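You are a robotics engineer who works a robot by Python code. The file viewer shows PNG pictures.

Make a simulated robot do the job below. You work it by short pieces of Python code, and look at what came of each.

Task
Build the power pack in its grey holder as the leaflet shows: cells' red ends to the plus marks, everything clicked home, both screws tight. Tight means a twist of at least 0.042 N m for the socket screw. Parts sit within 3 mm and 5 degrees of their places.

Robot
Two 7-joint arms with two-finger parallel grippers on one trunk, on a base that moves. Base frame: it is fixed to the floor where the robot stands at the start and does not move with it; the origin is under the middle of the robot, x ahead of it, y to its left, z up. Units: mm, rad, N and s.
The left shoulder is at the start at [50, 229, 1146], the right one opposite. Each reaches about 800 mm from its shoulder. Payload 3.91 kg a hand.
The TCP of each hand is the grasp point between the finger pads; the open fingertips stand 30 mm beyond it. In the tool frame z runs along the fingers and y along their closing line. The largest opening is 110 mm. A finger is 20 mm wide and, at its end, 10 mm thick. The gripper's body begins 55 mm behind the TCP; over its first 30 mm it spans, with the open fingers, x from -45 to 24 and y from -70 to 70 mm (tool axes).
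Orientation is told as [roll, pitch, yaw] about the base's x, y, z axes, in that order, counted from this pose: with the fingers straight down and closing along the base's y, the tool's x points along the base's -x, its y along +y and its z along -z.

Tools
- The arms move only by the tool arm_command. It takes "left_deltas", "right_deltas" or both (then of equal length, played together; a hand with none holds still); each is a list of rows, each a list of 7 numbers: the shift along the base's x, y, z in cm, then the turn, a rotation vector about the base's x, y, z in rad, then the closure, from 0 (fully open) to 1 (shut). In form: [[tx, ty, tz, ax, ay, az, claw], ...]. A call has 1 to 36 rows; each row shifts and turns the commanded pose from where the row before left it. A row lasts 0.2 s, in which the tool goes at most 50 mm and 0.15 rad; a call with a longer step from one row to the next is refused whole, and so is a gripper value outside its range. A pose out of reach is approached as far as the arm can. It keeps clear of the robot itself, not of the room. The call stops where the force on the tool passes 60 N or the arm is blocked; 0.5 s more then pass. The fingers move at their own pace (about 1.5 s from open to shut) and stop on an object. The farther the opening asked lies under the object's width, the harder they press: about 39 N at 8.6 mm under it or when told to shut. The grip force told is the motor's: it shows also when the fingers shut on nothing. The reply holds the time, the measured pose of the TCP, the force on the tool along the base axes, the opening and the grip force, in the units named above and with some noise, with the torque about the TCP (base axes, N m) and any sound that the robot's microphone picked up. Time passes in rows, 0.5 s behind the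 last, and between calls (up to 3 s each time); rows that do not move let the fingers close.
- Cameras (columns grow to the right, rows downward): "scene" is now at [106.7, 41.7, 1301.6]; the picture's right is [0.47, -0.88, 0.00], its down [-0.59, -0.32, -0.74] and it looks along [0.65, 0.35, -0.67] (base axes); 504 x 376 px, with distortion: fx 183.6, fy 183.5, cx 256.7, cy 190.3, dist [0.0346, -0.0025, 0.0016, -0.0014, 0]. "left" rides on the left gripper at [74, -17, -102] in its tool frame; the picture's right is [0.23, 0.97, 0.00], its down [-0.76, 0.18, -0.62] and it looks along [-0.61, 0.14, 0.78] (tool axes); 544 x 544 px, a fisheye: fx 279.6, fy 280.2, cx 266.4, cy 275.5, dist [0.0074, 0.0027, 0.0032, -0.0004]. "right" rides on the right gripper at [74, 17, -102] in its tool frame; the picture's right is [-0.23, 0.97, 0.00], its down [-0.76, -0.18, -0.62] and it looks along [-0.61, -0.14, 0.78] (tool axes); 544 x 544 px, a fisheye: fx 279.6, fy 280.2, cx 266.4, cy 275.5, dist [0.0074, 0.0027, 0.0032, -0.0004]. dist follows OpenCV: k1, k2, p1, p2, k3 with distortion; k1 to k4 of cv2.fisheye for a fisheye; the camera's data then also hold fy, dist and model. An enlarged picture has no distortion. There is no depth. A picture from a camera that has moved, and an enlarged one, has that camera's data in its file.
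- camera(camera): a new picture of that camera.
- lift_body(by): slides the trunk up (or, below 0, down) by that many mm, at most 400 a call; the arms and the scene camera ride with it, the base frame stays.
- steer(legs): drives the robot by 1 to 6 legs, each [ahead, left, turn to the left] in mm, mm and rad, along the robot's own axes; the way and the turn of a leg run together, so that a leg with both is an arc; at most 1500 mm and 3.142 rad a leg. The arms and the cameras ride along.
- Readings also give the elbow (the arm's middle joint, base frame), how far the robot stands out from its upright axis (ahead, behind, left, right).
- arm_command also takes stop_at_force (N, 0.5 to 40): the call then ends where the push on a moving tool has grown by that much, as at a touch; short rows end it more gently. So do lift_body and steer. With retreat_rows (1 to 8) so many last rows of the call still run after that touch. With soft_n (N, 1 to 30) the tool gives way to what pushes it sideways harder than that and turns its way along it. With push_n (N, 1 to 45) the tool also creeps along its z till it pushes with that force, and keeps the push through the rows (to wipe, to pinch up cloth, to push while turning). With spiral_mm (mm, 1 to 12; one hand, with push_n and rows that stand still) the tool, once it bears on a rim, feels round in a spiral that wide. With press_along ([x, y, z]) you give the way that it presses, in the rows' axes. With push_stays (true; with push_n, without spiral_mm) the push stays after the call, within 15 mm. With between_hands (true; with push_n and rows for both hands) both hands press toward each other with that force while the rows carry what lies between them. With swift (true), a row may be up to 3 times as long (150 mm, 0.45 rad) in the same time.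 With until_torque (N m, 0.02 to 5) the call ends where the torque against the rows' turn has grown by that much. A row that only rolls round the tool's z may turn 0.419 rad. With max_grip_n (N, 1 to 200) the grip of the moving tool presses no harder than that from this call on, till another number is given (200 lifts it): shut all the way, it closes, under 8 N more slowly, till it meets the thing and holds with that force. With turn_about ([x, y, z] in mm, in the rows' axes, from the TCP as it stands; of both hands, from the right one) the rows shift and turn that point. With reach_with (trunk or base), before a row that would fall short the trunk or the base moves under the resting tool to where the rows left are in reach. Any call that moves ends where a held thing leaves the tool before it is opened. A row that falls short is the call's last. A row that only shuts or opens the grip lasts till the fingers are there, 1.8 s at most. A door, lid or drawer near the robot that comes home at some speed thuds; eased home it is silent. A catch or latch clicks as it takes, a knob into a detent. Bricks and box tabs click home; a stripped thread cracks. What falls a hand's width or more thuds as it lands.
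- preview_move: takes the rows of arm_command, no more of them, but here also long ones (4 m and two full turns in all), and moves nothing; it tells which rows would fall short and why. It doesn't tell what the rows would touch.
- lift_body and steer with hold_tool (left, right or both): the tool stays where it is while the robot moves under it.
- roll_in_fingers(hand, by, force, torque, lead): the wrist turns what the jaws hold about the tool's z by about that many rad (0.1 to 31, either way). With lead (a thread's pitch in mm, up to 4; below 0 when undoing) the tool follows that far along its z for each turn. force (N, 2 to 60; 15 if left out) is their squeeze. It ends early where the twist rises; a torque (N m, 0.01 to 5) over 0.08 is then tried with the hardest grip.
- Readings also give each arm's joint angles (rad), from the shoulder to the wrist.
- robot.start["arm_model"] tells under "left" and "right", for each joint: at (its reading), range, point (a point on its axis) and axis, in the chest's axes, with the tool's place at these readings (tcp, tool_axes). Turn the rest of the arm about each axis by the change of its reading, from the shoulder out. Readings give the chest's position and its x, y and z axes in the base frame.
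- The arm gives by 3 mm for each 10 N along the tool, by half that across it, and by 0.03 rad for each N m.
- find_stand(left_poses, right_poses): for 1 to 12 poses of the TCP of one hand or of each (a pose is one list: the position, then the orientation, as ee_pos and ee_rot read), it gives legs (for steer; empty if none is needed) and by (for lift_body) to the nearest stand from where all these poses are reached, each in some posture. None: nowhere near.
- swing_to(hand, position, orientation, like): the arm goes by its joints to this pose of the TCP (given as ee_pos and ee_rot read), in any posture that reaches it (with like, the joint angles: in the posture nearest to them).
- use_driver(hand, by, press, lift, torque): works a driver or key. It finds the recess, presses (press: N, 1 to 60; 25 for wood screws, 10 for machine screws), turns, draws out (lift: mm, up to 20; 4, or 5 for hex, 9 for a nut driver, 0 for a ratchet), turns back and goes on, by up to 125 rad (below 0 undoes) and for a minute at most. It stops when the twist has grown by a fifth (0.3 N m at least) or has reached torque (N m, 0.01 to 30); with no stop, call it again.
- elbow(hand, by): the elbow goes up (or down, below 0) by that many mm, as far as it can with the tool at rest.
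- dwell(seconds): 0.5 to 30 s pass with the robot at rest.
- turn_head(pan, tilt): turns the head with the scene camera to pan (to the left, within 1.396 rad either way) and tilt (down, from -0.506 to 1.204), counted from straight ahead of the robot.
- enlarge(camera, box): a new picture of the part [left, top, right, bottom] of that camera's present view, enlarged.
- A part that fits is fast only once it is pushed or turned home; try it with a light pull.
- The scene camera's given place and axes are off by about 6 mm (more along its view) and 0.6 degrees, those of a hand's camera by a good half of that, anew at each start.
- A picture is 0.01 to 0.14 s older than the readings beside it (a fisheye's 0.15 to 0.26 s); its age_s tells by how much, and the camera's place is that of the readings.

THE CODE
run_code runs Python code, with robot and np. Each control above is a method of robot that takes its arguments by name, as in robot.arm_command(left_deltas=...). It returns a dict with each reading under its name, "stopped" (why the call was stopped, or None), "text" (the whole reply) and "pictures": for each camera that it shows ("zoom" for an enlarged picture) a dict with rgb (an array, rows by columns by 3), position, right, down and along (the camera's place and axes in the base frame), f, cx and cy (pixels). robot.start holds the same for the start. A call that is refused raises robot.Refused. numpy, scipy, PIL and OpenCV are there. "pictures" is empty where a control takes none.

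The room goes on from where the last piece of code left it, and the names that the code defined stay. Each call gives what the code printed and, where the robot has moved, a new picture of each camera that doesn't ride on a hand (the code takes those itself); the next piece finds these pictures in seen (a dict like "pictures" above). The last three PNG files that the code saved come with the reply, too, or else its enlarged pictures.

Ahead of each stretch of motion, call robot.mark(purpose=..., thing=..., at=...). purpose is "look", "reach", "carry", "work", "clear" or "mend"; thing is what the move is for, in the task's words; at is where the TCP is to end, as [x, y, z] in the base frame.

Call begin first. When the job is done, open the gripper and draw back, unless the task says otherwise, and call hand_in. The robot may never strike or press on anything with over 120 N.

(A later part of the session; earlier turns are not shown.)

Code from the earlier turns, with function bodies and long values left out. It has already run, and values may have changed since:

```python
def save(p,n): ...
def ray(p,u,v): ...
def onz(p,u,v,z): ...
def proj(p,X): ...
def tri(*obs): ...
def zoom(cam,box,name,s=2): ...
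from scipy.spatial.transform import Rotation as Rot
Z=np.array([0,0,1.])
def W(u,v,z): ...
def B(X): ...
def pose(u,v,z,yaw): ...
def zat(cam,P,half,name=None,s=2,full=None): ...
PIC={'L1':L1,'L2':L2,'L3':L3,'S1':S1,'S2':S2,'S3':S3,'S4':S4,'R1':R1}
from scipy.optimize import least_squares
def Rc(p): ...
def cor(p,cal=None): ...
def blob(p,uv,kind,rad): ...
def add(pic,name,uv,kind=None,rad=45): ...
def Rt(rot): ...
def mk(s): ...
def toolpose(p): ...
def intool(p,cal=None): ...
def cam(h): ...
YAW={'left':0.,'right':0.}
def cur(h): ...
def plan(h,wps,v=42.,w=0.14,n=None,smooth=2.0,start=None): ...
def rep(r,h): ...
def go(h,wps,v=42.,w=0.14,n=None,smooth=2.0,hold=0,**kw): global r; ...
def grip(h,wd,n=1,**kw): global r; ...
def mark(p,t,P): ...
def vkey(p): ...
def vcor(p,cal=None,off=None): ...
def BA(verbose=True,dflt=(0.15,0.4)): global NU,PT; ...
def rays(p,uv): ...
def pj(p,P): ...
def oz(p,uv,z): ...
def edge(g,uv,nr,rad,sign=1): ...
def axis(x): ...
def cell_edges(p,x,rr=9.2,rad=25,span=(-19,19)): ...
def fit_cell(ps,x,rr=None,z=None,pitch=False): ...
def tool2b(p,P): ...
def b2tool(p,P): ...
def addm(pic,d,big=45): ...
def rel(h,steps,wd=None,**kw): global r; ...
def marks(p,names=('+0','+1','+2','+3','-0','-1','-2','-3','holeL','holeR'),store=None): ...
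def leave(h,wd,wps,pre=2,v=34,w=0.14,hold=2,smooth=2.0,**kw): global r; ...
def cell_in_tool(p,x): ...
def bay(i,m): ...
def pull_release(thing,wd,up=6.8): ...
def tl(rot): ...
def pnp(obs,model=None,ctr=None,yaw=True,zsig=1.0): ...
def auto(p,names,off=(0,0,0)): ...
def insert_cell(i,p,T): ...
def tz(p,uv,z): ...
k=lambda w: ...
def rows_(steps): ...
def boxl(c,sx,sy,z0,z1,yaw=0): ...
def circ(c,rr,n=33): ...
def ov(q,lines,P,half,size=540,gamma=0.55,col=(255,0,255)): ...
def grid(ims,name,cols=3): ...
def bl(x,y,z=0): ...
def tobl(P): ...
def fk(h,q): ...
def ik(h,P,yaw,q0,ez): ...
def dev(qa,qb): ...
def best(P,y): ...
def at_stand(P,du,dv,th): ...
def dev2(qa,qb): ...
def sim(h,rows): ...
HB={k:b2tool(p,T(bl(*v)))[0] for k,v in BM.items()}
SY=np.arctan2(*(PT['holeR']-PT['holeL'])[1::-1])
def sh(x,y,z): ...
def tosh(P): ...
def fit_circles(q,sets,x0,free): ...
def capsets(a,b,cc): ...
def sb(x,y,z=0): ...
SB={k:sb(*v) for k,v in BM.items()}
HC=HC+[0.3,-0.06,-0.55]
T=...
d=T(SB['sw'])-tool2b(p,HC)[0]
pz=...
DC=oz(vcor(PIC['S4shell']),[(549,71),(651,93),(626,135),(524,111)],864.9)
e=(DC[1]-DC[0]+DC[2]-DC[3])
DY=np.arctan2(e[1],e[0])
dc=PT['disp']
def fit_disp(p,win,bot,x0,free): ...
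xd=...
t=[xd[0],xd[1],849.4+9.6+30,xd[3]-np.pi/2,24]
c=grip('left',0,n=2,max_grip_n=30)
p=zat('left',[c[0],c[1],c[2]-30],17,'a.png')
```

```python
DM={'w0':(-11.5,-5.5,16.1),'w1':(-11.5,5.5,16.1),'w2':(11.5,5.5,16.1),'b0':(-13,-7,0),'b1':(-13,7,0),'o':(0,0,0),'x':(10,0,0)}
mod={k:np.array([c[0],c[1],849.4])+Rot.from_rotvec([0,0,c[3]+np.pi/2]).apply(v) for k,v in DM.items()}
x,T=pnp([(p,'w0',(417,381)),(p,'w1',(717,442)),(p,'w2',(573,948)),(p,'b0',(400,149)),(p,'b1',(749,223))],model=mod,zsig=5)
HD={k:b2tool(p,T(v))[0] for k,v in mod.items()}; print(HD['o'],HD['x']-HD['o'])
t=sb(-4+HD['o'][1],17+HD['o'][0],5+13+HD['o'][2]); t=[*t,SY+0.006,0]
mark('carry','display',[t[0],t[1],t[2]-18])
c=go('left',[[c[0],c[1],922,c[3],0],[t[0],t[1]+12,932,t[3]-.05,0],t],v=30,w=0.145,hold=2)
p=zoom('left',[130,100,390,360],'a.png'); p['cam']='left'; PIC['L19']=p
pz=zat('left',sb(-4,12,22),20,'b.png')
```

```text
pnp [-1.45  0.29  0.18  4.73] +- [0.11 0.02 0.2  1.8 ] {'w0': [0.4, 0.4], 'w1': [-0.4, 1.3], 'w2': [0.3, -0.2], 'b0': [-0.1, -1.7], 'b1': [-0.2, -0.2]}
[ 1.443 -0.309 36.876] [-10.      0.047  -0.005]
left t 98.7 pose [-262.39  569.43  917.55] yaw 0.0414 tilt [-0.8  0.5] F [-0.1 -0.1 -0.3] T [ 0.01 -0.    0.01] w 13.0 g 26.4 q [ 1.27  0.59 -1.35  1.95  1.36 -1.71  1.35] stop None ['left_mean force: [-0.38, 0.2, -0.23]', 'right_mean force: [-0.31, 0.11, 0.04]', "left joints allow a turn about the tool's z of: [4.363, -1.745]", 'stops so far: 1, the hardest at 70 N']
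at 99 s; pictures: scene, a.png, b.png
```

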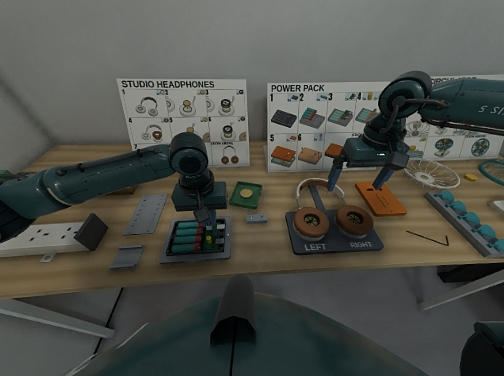

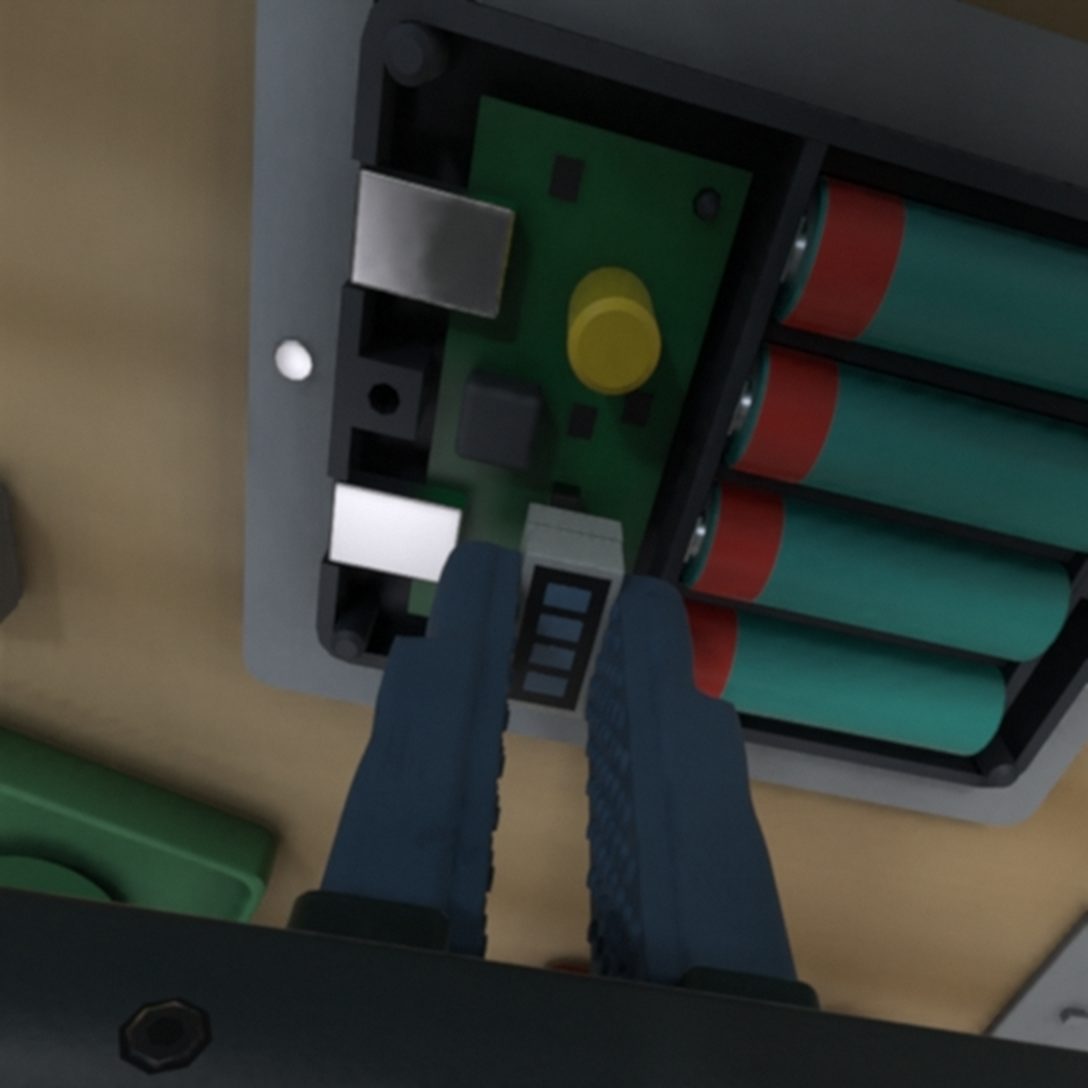

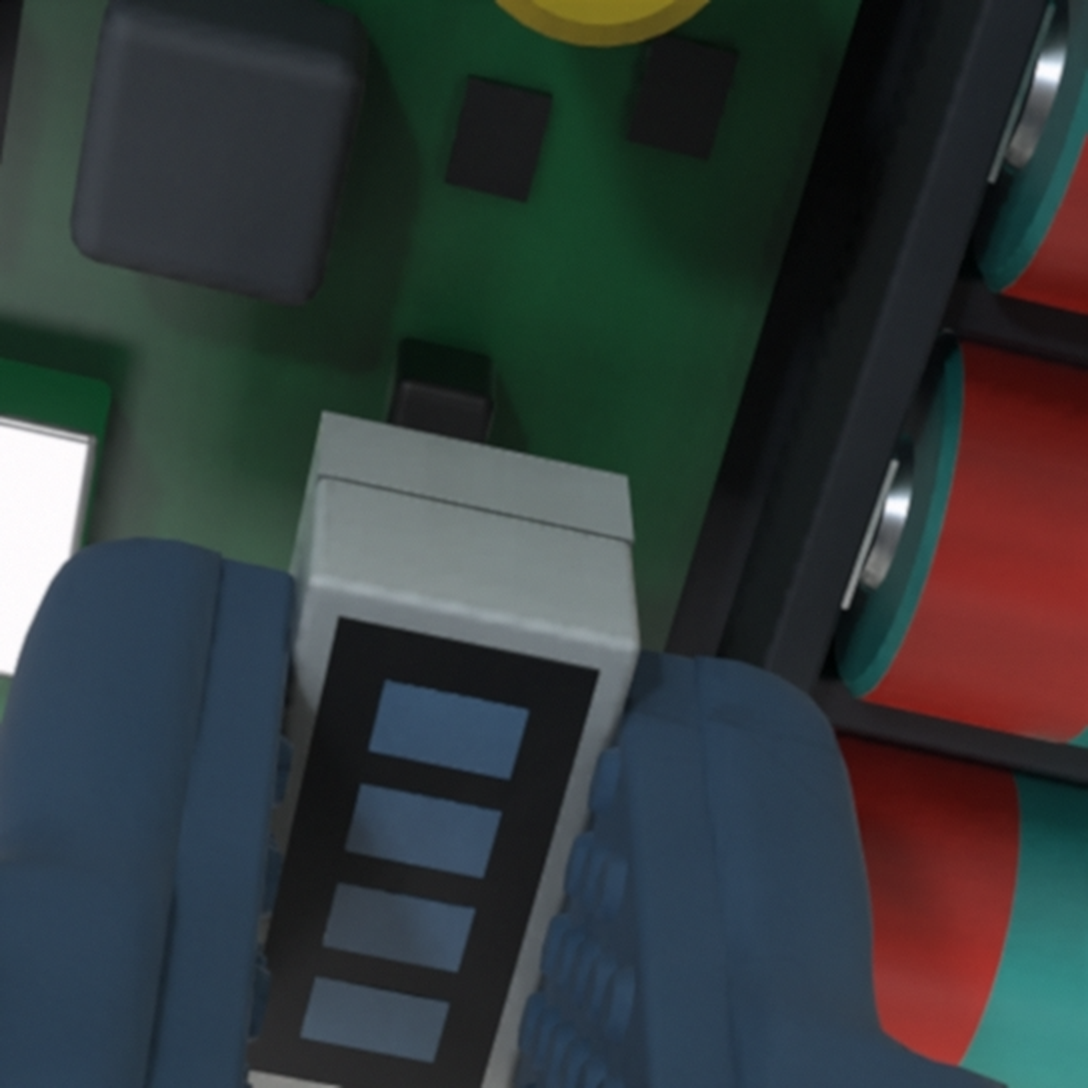

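```python
x,T=pnp([(p,'bNR',(481,96)),(p,'bNL',(753,172)),(p,'bFR',(408,612)),(p,'uN1',(362,169)),(p,'uN2',(515,210)),(p,'uN3',(496,318)),(p,'uN4',(351,283)),(p,'uF1',(336,484)),(p,'uF2',(463,509)),(p,'uF4',(328,560)),(p,'holeR',blob(p,(383,398),'dark',26)),(p,'postFL',(1001,773)),(p,'postFR',(345,648)),(p,'bhN',(707,203))],model=SB,zsig=3)
def inb(P,T):
    o=T(sb(0,0,0)); ex=T(sb(1,0,0))-o; ey=T(sb(0,1,0))-o; return (np.atleast_2d(P)-o)@np.stack([ex,ey,Z],1)
print('header base',inb(oz(cor(pz),[(400,338),(490,356)],T(sb(0,0,0))[2]),T),'cap top',inb(oz(cor(p),[(613,349)],T(sb(0,0,3.7+19.2))[2]),T))
q=PIC['L12']; o_=tool2b(q,(HB['bNL']+HB['bFR'])/2)[0]; ex=(tool2b(q,HB['bNR'])-tool2b(q,HB['bNL']))[0]/38; ey=(tool2b(q,HB['bFL'])-tool2b(q,HB['bNL']))[0]/80
print((oz(cor(q),[(691,456),(849,488)],o_[2])-o_)@np.stack([ex,ey],1),(oz(cor(q),[(680,528),(843,559)],o_[2]+5)-o_)@np.stack([ex,ey],1))
Xh,Th=pnp([(pz,'w0',(339,616)),(pz,'w1',(599,670)),(pz,'b0',(323,411)),(pz,'b1',(627,476))],model={k:tool2b(p,v)[0] for k,v in HD.items()},zsig=.3)
d=T(sb(-4,17,5))-Th(tool2b(p,HD['o'])[0]); e=tool2b(p,HD['x'])[0]-tool2b(p,HD['o'])[0]; print(d,np.arctan2(e[1],e[0])-np.pi/2-(SY+x[3]*1e-3))
```

```text
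pnp [ 1.24 -0.2   0.06  3.18] +- [0.07 0.08 0.29 2.11] {'bNR': [1.0, -0.7], 'bNL': [0.0, 0.8], 'bFR': [0.7, -0.8], 'uN1': [-2.2, 1.0], 'uN2': [-2.8, 1.1], 'uN3': [-1.6, -1.7], 'uN4': [0.1, -2.8], 'uF1': [-0.8, -1.3], 'uF2': [-1.5, 1.5], 'uF4': [1.3, -2.1], 'holeR': [0.5, 1.8], 'postFL': [6.0, 2.8], 'postFR': [4.2, -1.3], 'bhN': [0.2, 0.7]}
header base [[-1.593  9.559  0.   ]
 [-6.197  9.429  0.   ]] cap top [[ -3.805 -18.89   22.9  ]]
[[-5.913  9.558]
 [-6.168 24.945]] [[-0.995  9.598]
 [-1.348 25.325]]
pnp [-0.01  0.05 -0.13  1.21] +- [0.04 0.13 0.27 4.28] {'w0': [-1.0, -0.3], 'w1': [0.6, -0.4], 'b0': [-0.3, 0.2], 'b1': [0.7, 0.8]}
[  0.847  -1.887 -14.088] 0.005747314663758905
at 99 s; pictures: none, as the robot has not moved
```

```python
d=T(sb(-4.1,17.15,5))-Th(tool2b(p,HD['o'])[0])
mark('carry','display',c[:3]+d-[0,0,5])
rows=rows_([(d[0],d[1],-4,0),(0,0,d[2]+1.6+4+3.5,0),(0,0,-2,0),(0,0,-1.5,0),(0,0,0,0),(0,0,0,0)]); rows[0][5]=-0.005
r=robot.arm_command(left_deltas=rows,stop_at_force=4); c=rep(r,'left')
p=zoom('left',[130,100,390,360],'a.png'); p['cam']='left'
pz=zat('left',sb(-4,12,12),20,'b.png')
```

```text
left t 100.1 pose [-262.13  566.36  904.38] yaw 0.0394 tilt [-2.8 -1. ] F [0.8 0.  0.5] T [-0.    0.02 -0.02] w 13.0 g 26.3 q [ 1.25  0.59 -1.36  1.95  1.33 -1.69  1.35] stop None ['left_mean force: [-0.23, -0.05, 0.51]', 'right_mean force: [0.15, 0.02, 0.34]', "left joints allow a turn about the tool's z of: [4.363, -1.745]", 'stops so far: 1, the hardest at 70 N']
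at 100 s; pictures: scene, a.png, b.png
```

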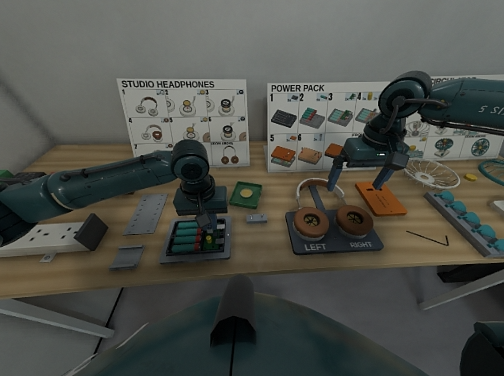

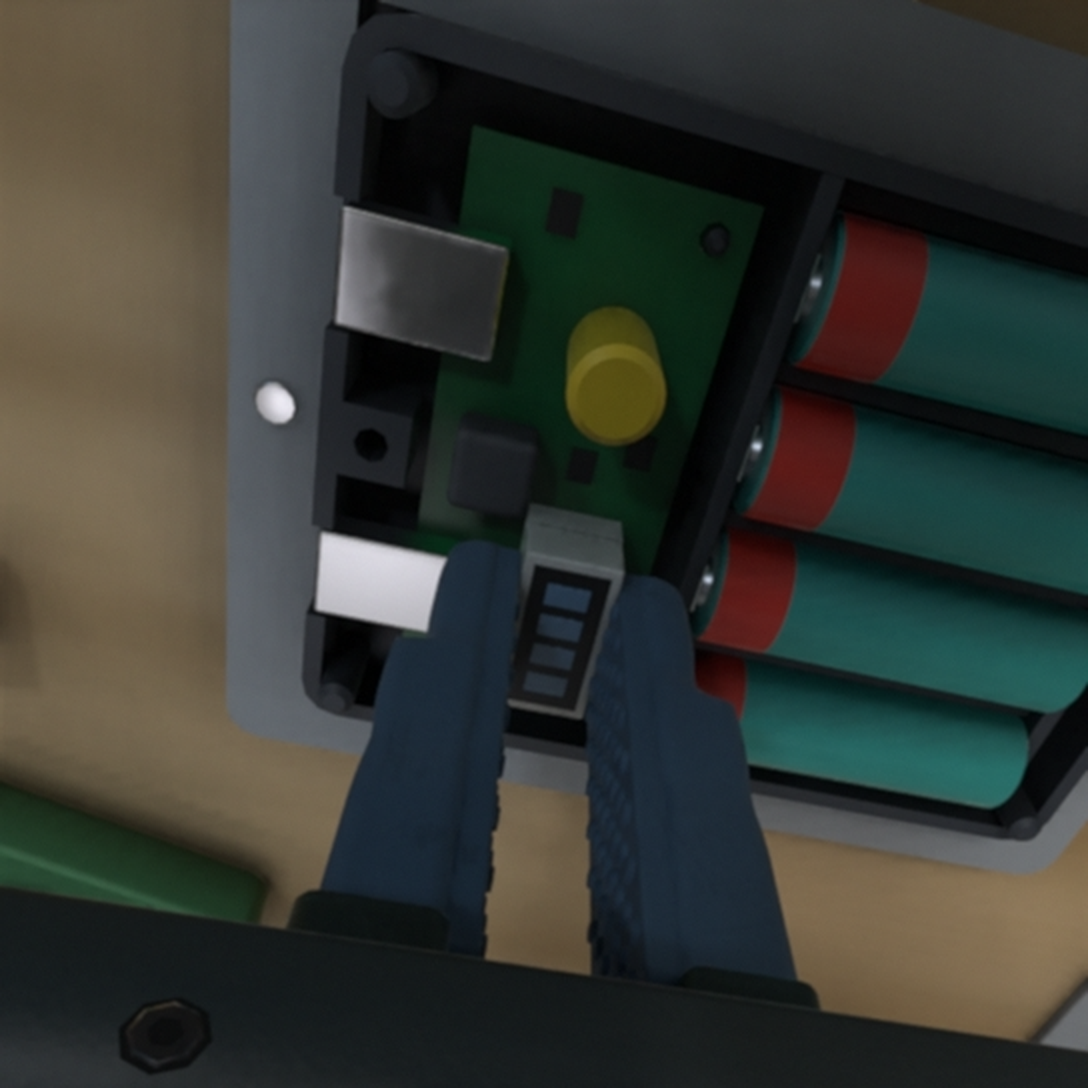

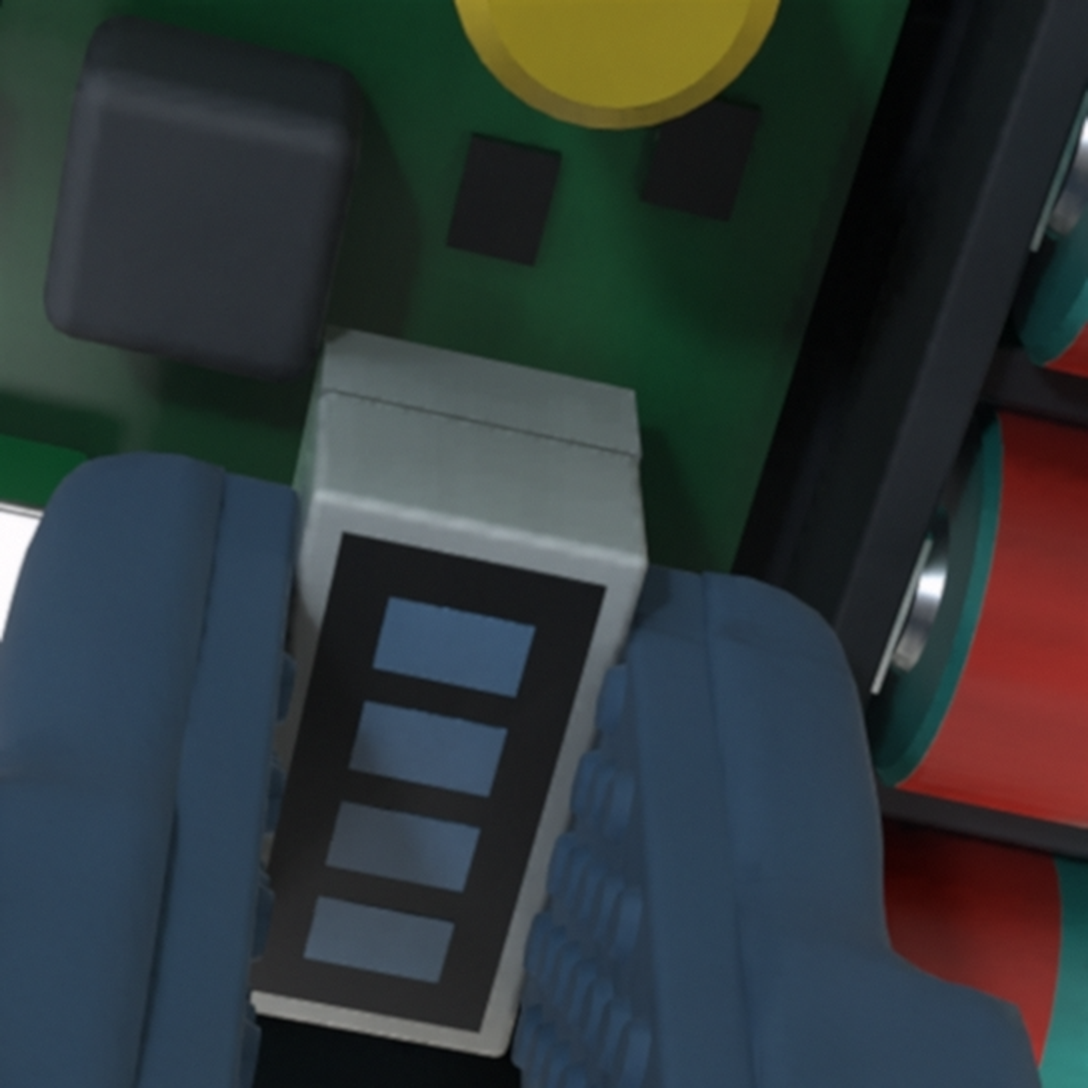

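```python
x,T=pnp([(p,'bNR',(472,125)),(p,'bNL',(764,208)),(p,'uN1',(344,206)),(p,'uN2',(509,248)),(p,'uN3',(490,361)),(p,'uN4',(335,324)),(p,'uF1',(321,533)),(p,'uF4',(314,611)),(p,'holeR',blob(p,(371,444),'dark',28)),(p,'bhN',(715,240))],model=SB,zsig=3)
d=T(sb(-4.0,17.15,5))-tool2b(p,HD['o'])[0]; print(d)
if np.abs(d[:2]).max()<1.2:
    mark('work','display',c[:3]+d-[0,0,5])
    c=rel('left',[(d[0],d[1],-.3)]+[(0,0,-1.6)]*6+[(0,0,0)]*2,stop_at_force=20)
    p=zoom('left',[130,100,390,360],'a.png'); p['cam']='left'
    pz=zat('left',sb(-4,12,12),20,'b.png')
```

```text
pnp [ 0.94 -1.05  0.08  3.13] +- [0.08 0.11 0.38 2.21] {'bNR': [2.1, 1.2], 'bNL': [1.3, -0.6], 'uN1': [-1.4, 0.9], 'uN2': [-2.2, 1.8], 'uN3': [-1.7, -1.0], 'uN4': [-0.4, -1.4], 'uF1': [-0.8, -0.8], 'uF4': [0.9, -1.7], 'holeR': [0.6, 3.1], 'bhN': [1.0, -0.1]}
[ 0.157  0.581 -1.026]
left t 102.1 pose [-262.43  567.48  900.32] yaw 0.0405 tilt [-1.8  2.3] F [-1.6 -1.4  9.2] T [-0.08  0.08  0.01] w 13.0 g 26.4 q [ 1.24  0.58 -1.37  1.94  1.32 -1.68  1.35] stop None ['left_mean force: [-1.37, 0.94, 9.31]', 'right_mean force: [0.26, 0.0, -0.28]', "left joints allow a turn about the tool's z of: [4.363, -1.745]", 'heard: snap', 'stops so far: 1, the hardest at 70 N']
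at 102 s; pictures: scene, a.png, b.png
```

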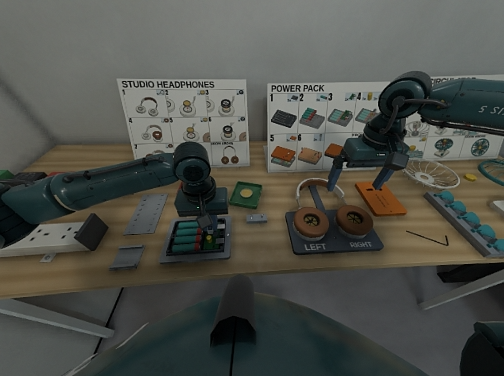

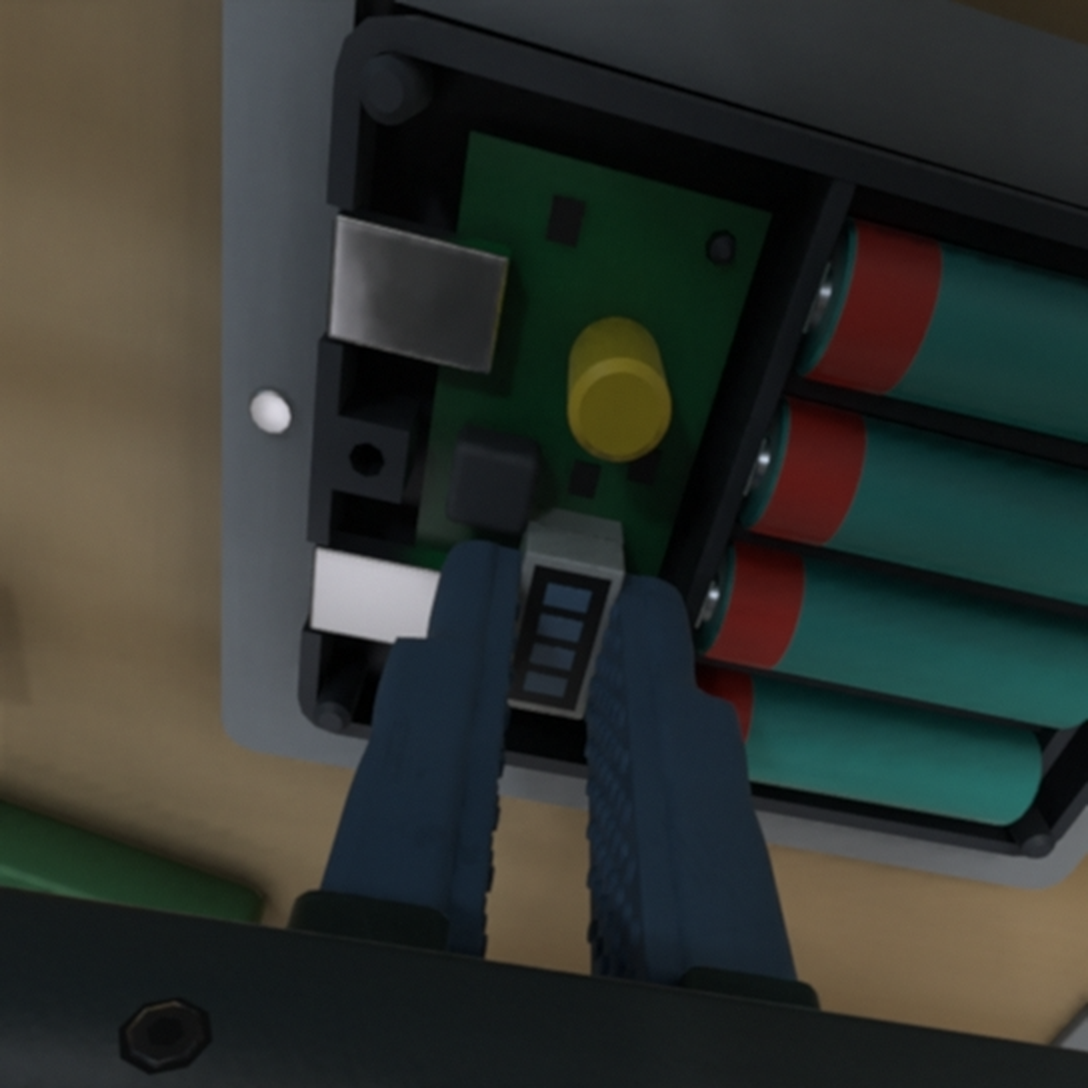

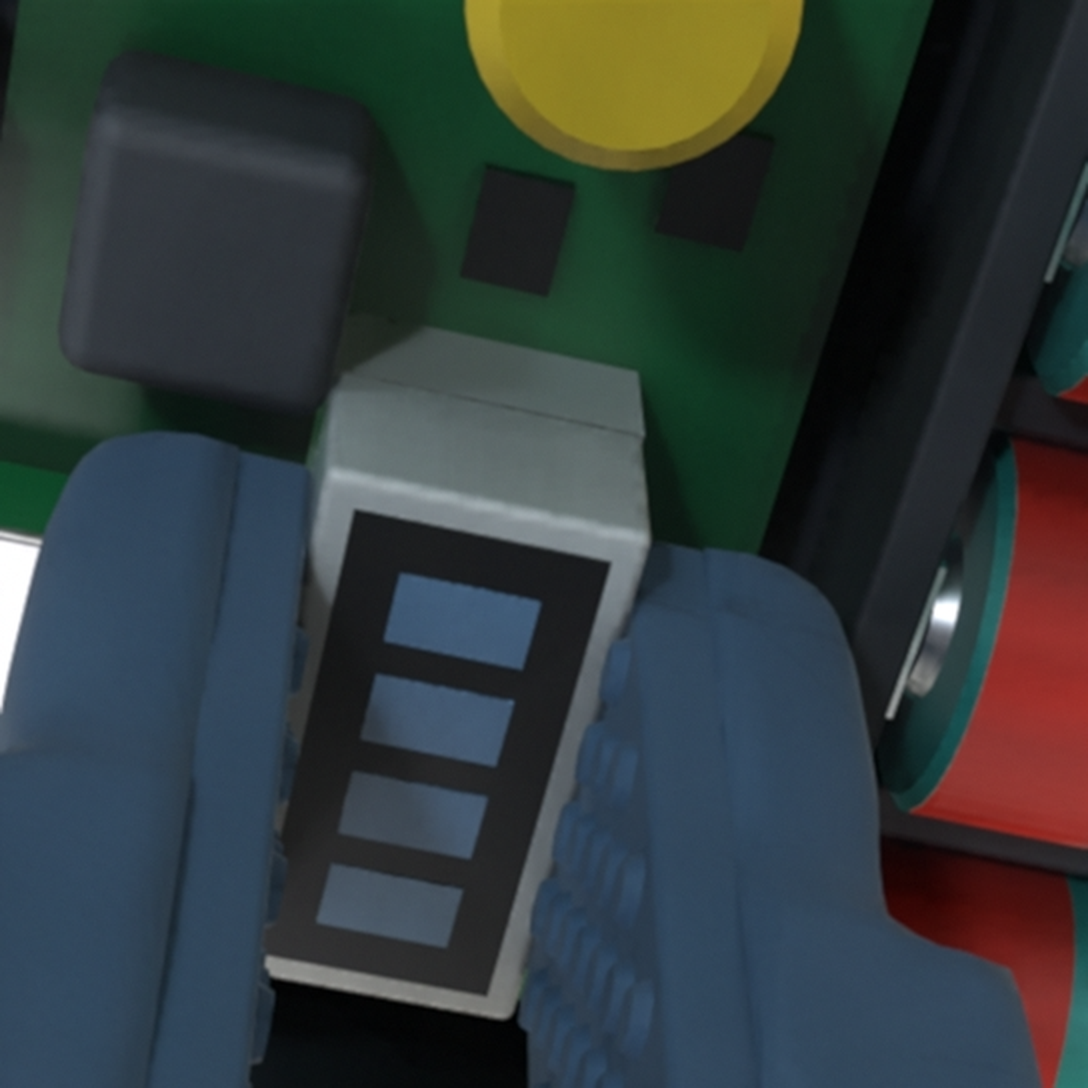

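```python
c,f=pull_release('display',18,up=5.0)
tr=[271.5,682,935,0.038,110]
rl,_=plan('left',[[c[0],c[1],935,c[3],18],[-300,575,960,0.03,18],[-490,610,985,0.0,18]],v=38)
rr,_=plan('right',[[255,676,970,0.038,110],tr],n=len(rl))
rl+=[[0]*6+[rl[-1][6]]]*2; rr+=[[0]*7]*2
pv=robot.preview_move(left_deltas=rl,right_deltas=rr)['text']; print(len(rl),len(rr),pv)
if pv.startswith('every'):
    mark('reach','lid',[tr[0],tr[1],882])
    r=robot.arm_command(left_deltas=rl,right_deltas=rr); YAW['left']=0
    rep(r,'left'); c=rep(r,'right')
    p=zoom('right',[130,30,450,350],'a.png'); p['cam']='right'; PIC['R3']=p
    PIC['L20']=zat('left',(-294,548,868),66,'b.png')
    PIC['S6shell']=zat('scene',(-293,545,865),65,'c.png')
```

```text
left t 103.0 pose [-262.37  567.52  900.48] yaw 0.0407 tilt [-2.2  1.9] F [ 0.3  0.3 -0.3] T [ 0.02  0.06 -0.03] w 13.0 g 25.6 q [ 1.24  0.58 -1.37  1.95  1.32 -1.68  1.35] stop None ['left_mean force: [-0.52, 0.02, 0.13]', 'right_mean force: [-0.11, -0.28, -0.13]', "left joints allow a turn about the tool's z of: [4.363, -1.745]", 'stops so far: 1, the hardest at 70 N']
left t 103.6 pose [-262.39  567.52  900.48] yaw 0.0407 tilt [-2.3  2.2] F [ 0.1  1.  -0.4] T [ 0.04  0.03 -0.01] w 17.9 g 0.0 q [ 1.24  0.58 -1.37  1.95  1.32 -1.68  1.35] stop None ['left_mean force: [0.43, 0.03, -0.1]', 'right_mean force: [0.24, 0.24, 0.14]', "left joints allow a turn about the tool's z of: [4.363, -1.745]", 'stops so far: 1, the hardest at 70 N']
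12 12 every row is in reach
left t 106.2 pose [-489.49  608.99  986.4 ] yaw 0.0014 tilt [ 4.2 -6.3] F [-1.1 -0.9  0.3] T [-0.04 -0.   -0.01] w 17.9 g 0.0 q [ 1.33  1.11 -1.17  1.82  1.51 -1.76  0.67] stop None ['left_mean force: [-0.08, 0.08, -0.26]', 'right_mean force: [0.0, 0.31, -0.21]', "left joints allow a turn about the tool's z of: [3.665, -2.269]", "right joints allow a turn about the tool's z of: [5.934, 0.0]", 'stops so far: 1, the hardest at 70 N']
right t 106.2 pose [271.22 682.64 934.78] yaw 0.0338 tilt [-0.7  4.5] F [-0.3  0.2  0.6] T [-0.03  0.   -0.03] w 109.8 g 0.2 q [ 1.8   1.05 -2.    1.33 -1.4   1.38 -2.92] stop None ['left_mean force: [-0.08, 0.08, -0.26]', 'right_mean force: [0.0, 0.31, -0.21]', "left joints allow a turn about the tool's z of: [3.665, -2.269]", "right joints allow a turn about the tool's z of: [5.934, 0.0]", 'stops so far: 1, the hardest at 70 N']
at 106 s; pictures: scene, a.png, b.png, c.png
```

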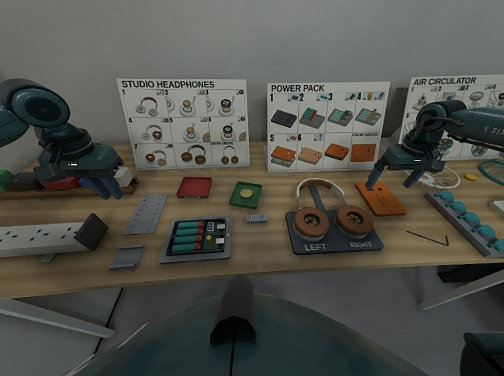

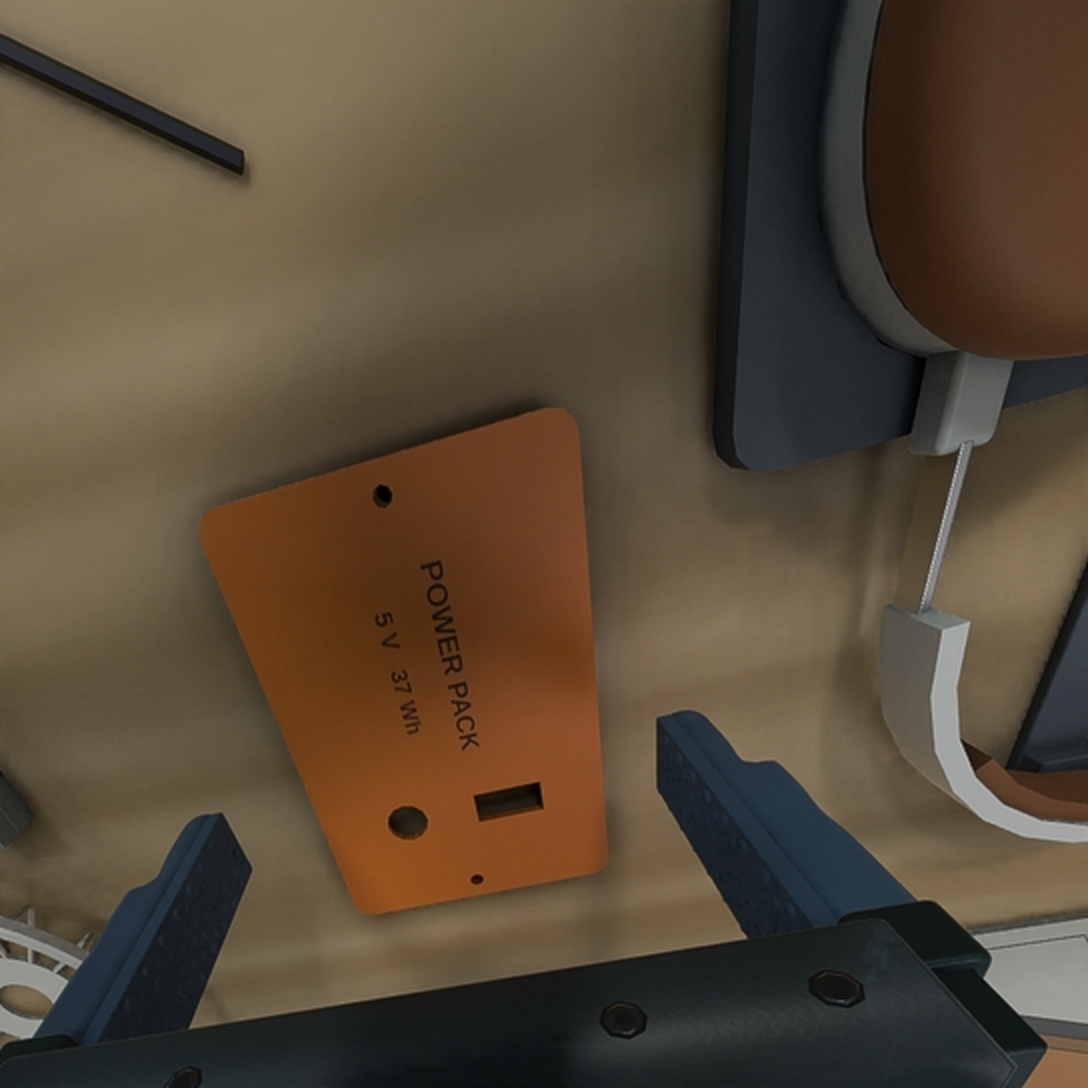

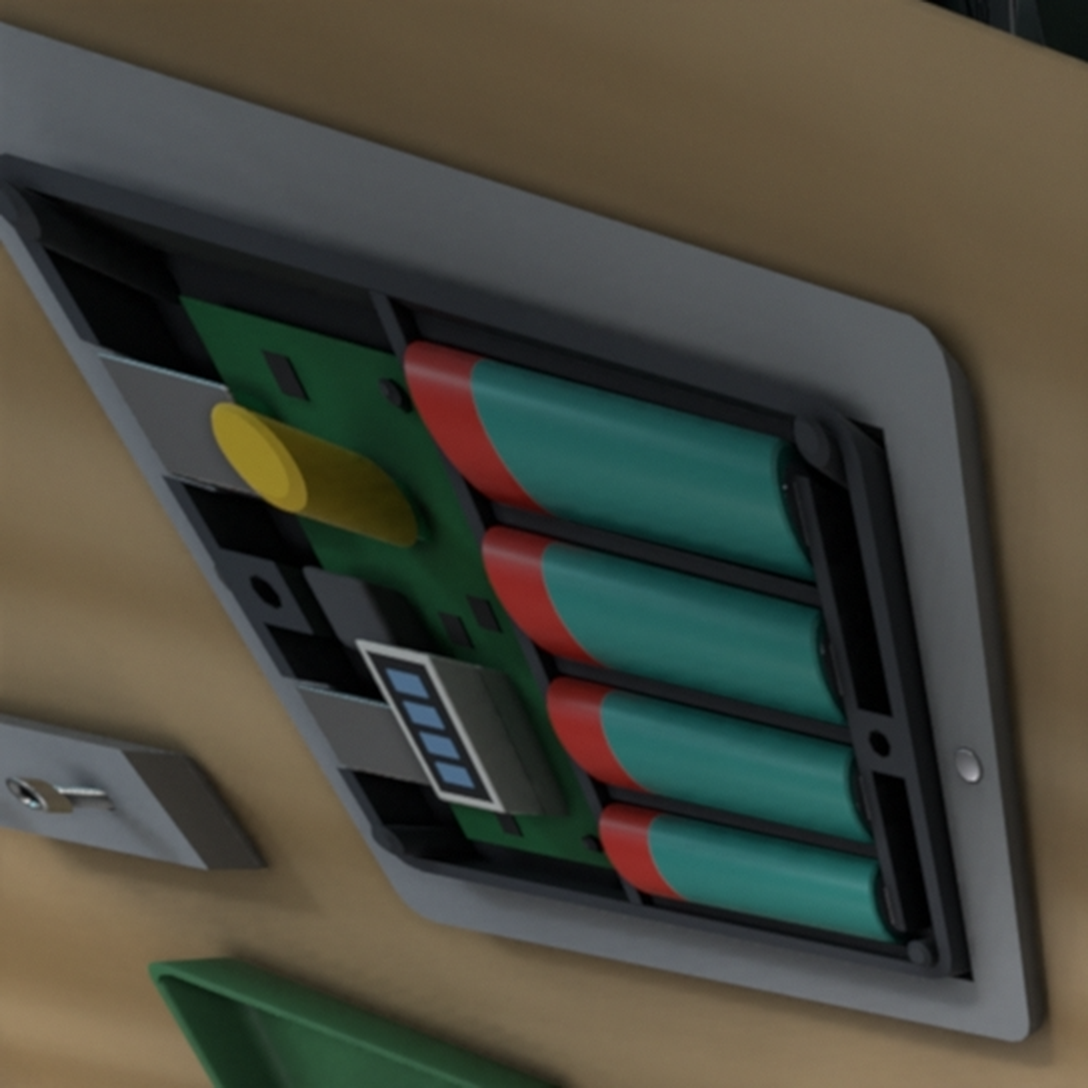

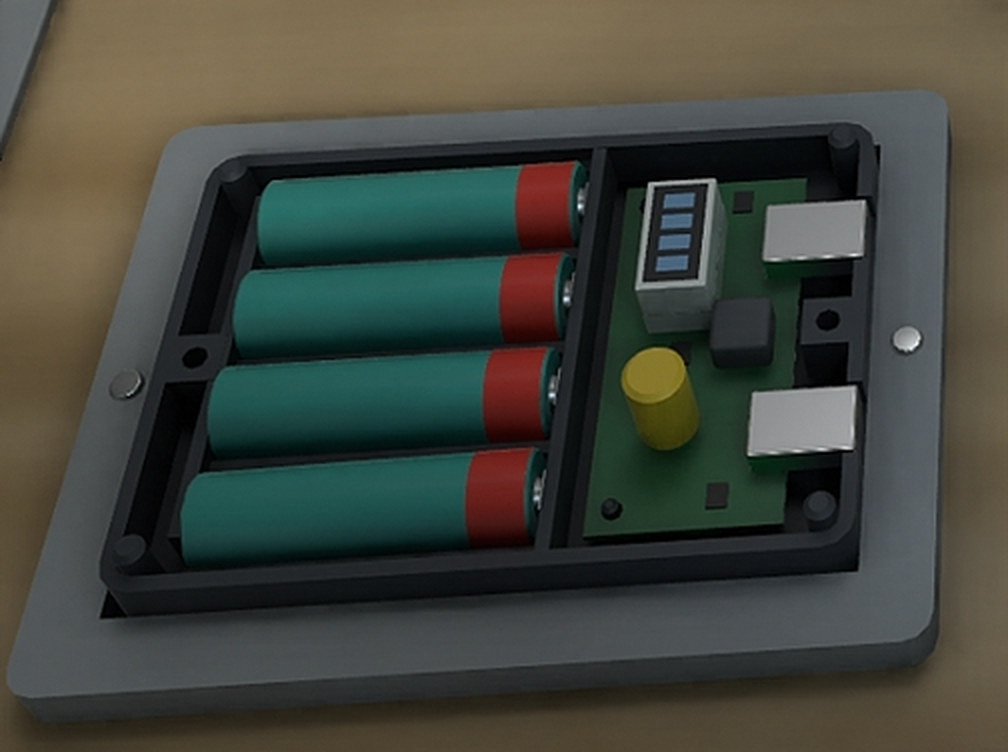

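```python
def lidmod(c0,yaw): return {k:np.array(c0)+Rot.from_rotvec([0,0,yaw]).apply(v) for k,v in LM.items()}
LM={'lhL':(-62.6,0,0),'lhR':(62.6,0,0),'btn':(32.1,-19,0),'o':(0,0,0)}
def oblob(p,uv,rad):
    q=dict(p); a=p['rgb'].astype(float); g=np.clip(a[...,0]-a[...,2],0,255); q['rgb']=np.repeat(g[...,None],3,2); return blob(q,uv,'dark',rad)
mod=lidmod([271.5,682,860],0.038+np.pi/2)
z1=zat('right',mod['lhL'],10,'a.png'); z2=zat('right',(mod['lhR']+mod['btn'])/2+[-10,0,0],22,'b.png')
x,T=pnp([(p,'lhL',(382.5,496)),(p,'lhR',(477,880)),(p,'btn',(407.5,823))],model=mod,zsig=5)
o=T(mod['o']); ex=(T(mod['lhR'])-o)/62.6; ey=np.cross(Z,ex); print(o,np.arctan2(ex[1],ex[0])-np.pi/2)
print((oz(cor(p),[(208,557),(340,868),(582,460),(606,840),(240,499),(520,413),(400,908),(580,877),(474,796),(540,782),(543,808),(479,821),(389,823),(427,821)],o[2])-o)@np.stack([ex,ey],1))
q=vcor(PIC['S2lid']); a=oz(q,[(600,567)],860)[0]
print([ (z,pj(q,[a[0],a[1],z])[0].round(1)) for z in(851,850,849,848)], 'bottom edge passes (400,608),(750,590)')
```

```text
pnp [-2.02 -1.32  2.85 -3.95] +- [0.2  0.23 0.63 3.25] {'lhL': [0.0, -0.0], 'lhR': [-0.2, -0.3], 'btn': [0.1, 0.3]}
[269.436 680.708 862.851] 0.03405128493758336
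[[-60.388 -48.794]
 [ 45.164 -48.69 ]
 [-58.339  49.261]
 [ 55.722  48.775]
 [-70.312 -34.991]
 [-70.676  35.875]
 [ 69.385 -32.169]
 [ 70.508  38.251]
 [ 26.814   5.891]
 [ 26.747  28.488]
 [ 37.064  28.252]
 [ 37.066   5.682]
 [ 30.441 -25.362]
 [ 32.777 -12.125]]
[(851, array([579.5, 590.9])), (850, array([577.3, 593.5])), (849, array([575. , 596.2])), (848, array([572.8, 598.8]))] bottom edge passes (400,608),(750,590)
at 106 s; pictures: a.png, b.png
```

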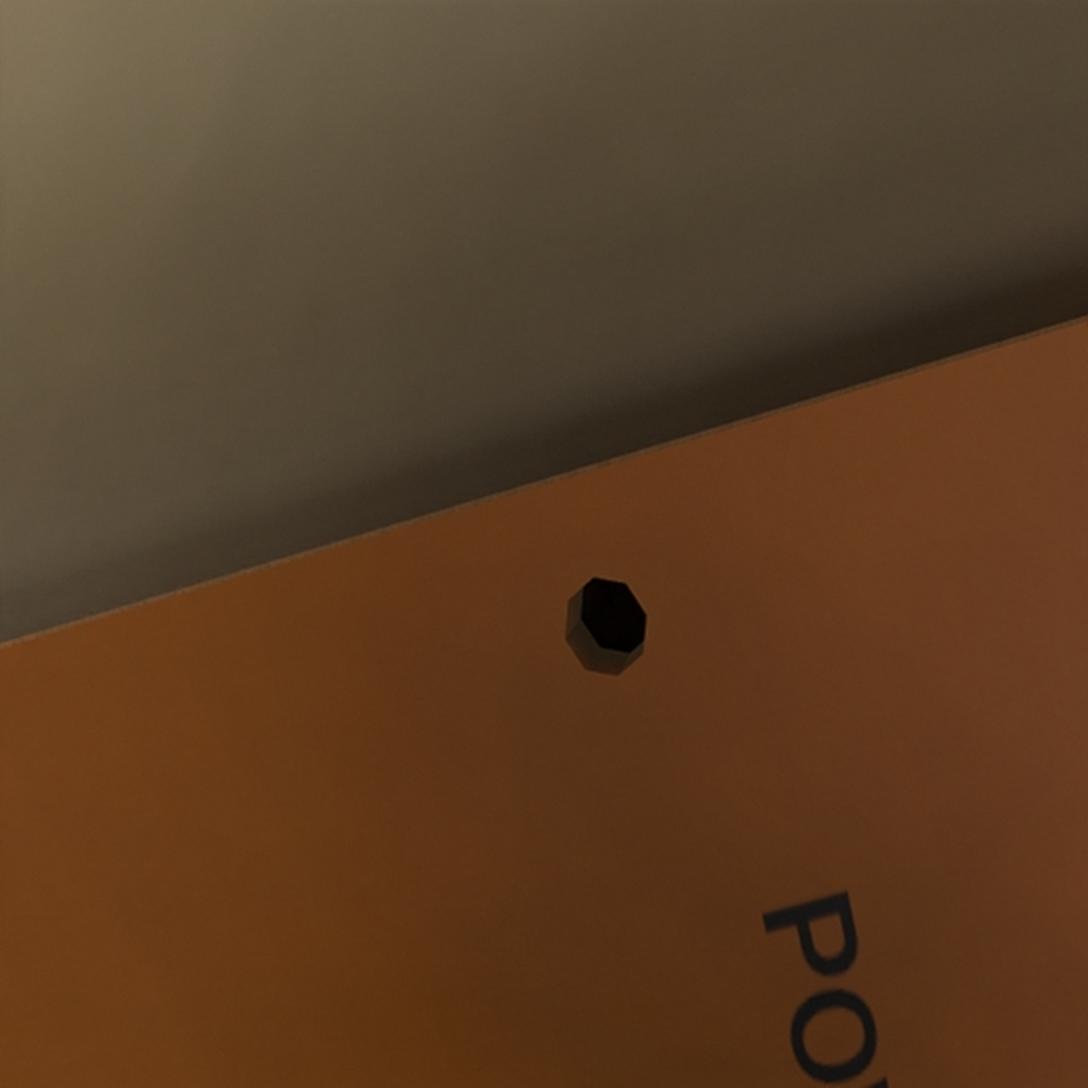

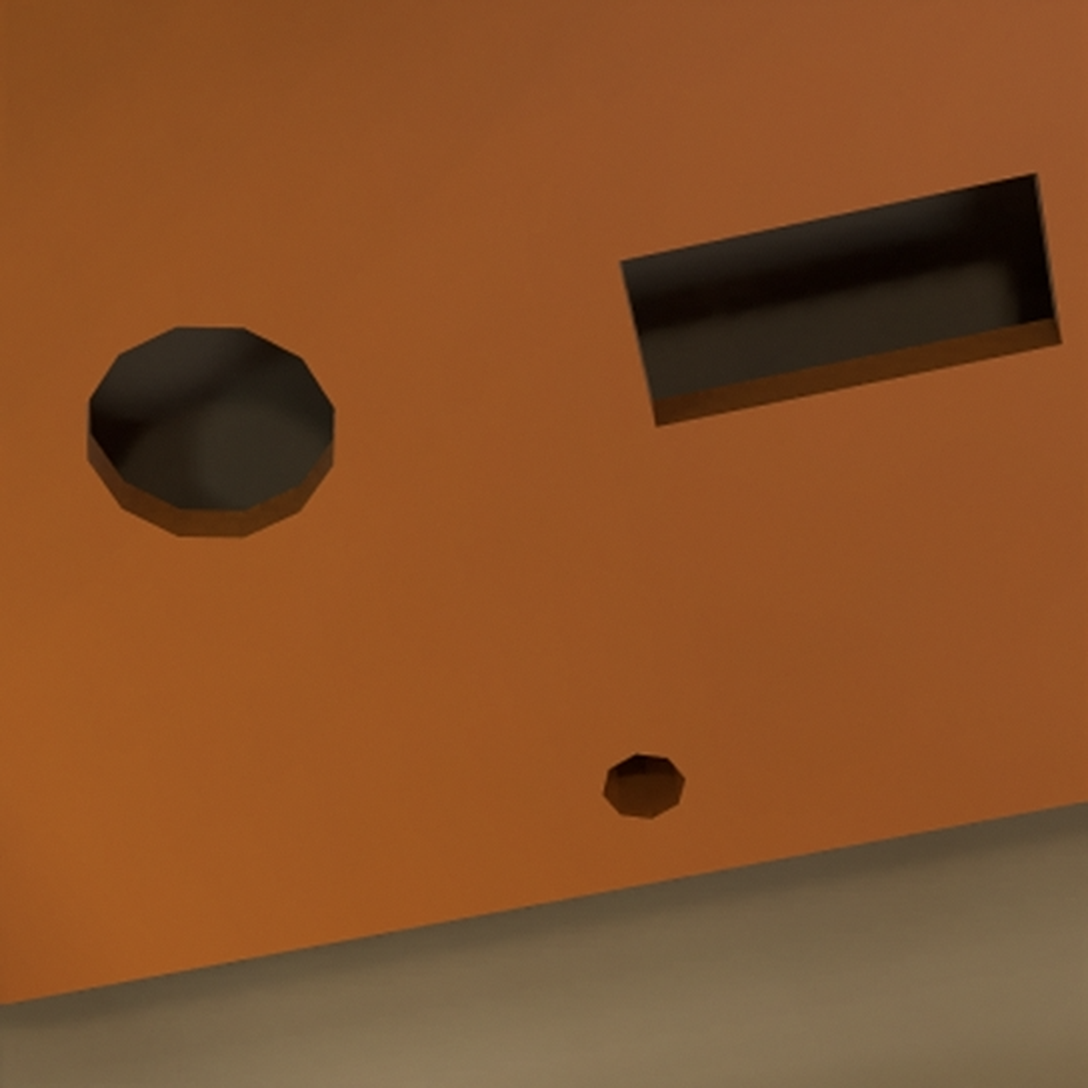

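```python
t=[o[0],o[1],o[2]-9.3+30,0.034,110]
mark('reach','lid',t)
c=go('right',[[t[0],t[1],t[2]+20,t[3],110],t],v=16,smooth=1.5)
if abs(B(r['right_ft_force'])[2])<4:
    c=grip('right',86,n=2,max_grip_n=30)
p=zoom('right',[110,10,450,350],'a.png'); p['cam']='right'; PIC['R4']=p
mod=lidmod([t[0],t[1],c[2]-20.7],c[3]+np.pi/2)
z1=zat('right',mod['lhL'],10,'b.png'); z2=zat('right',(mod['lhR']+mod['btn'])/2+[-10,0,0],24,'c.png')
```

```text
right t 107.7 pose [270.63 680.38 885.07] yaw 0.0343 tilt [-2.7  2.4] F [ 0.2  0.2 -0.6] T [-0.01 -0.02  0.03] w 109.8 g 0.1 q [ 1.7   1.04 -2.    1.32 -1.42  1.27 -2.92] stop None ["right joints allow a turn about the tool's z of: [5.934, 0.0]", 'stops so far: 1, the hardest at 70 N']
right t 108.8 pose [269.07 678.83 884.73] yaw 0.0354 tilt [-2.7 -2.2] F [ 0.1 -0.3  0.4] T [0.03 0.04 0.  ] w 97.4 g 25.8 q [ 1.7   1.03 -2.    1.33 -1.43  1.27 -2.91] stop None ['left_mean force: [0.09, -0.01, 0.0]', 'right_mean force: [0.15, -0.01, -0.11]', "right joints allow a turn about the tool's z of: [5.934, 0.0]", 'stops so far: 1, the hardest at 70 N']
at 109 s; pictures: scene, a.png, b.png, c.png
```

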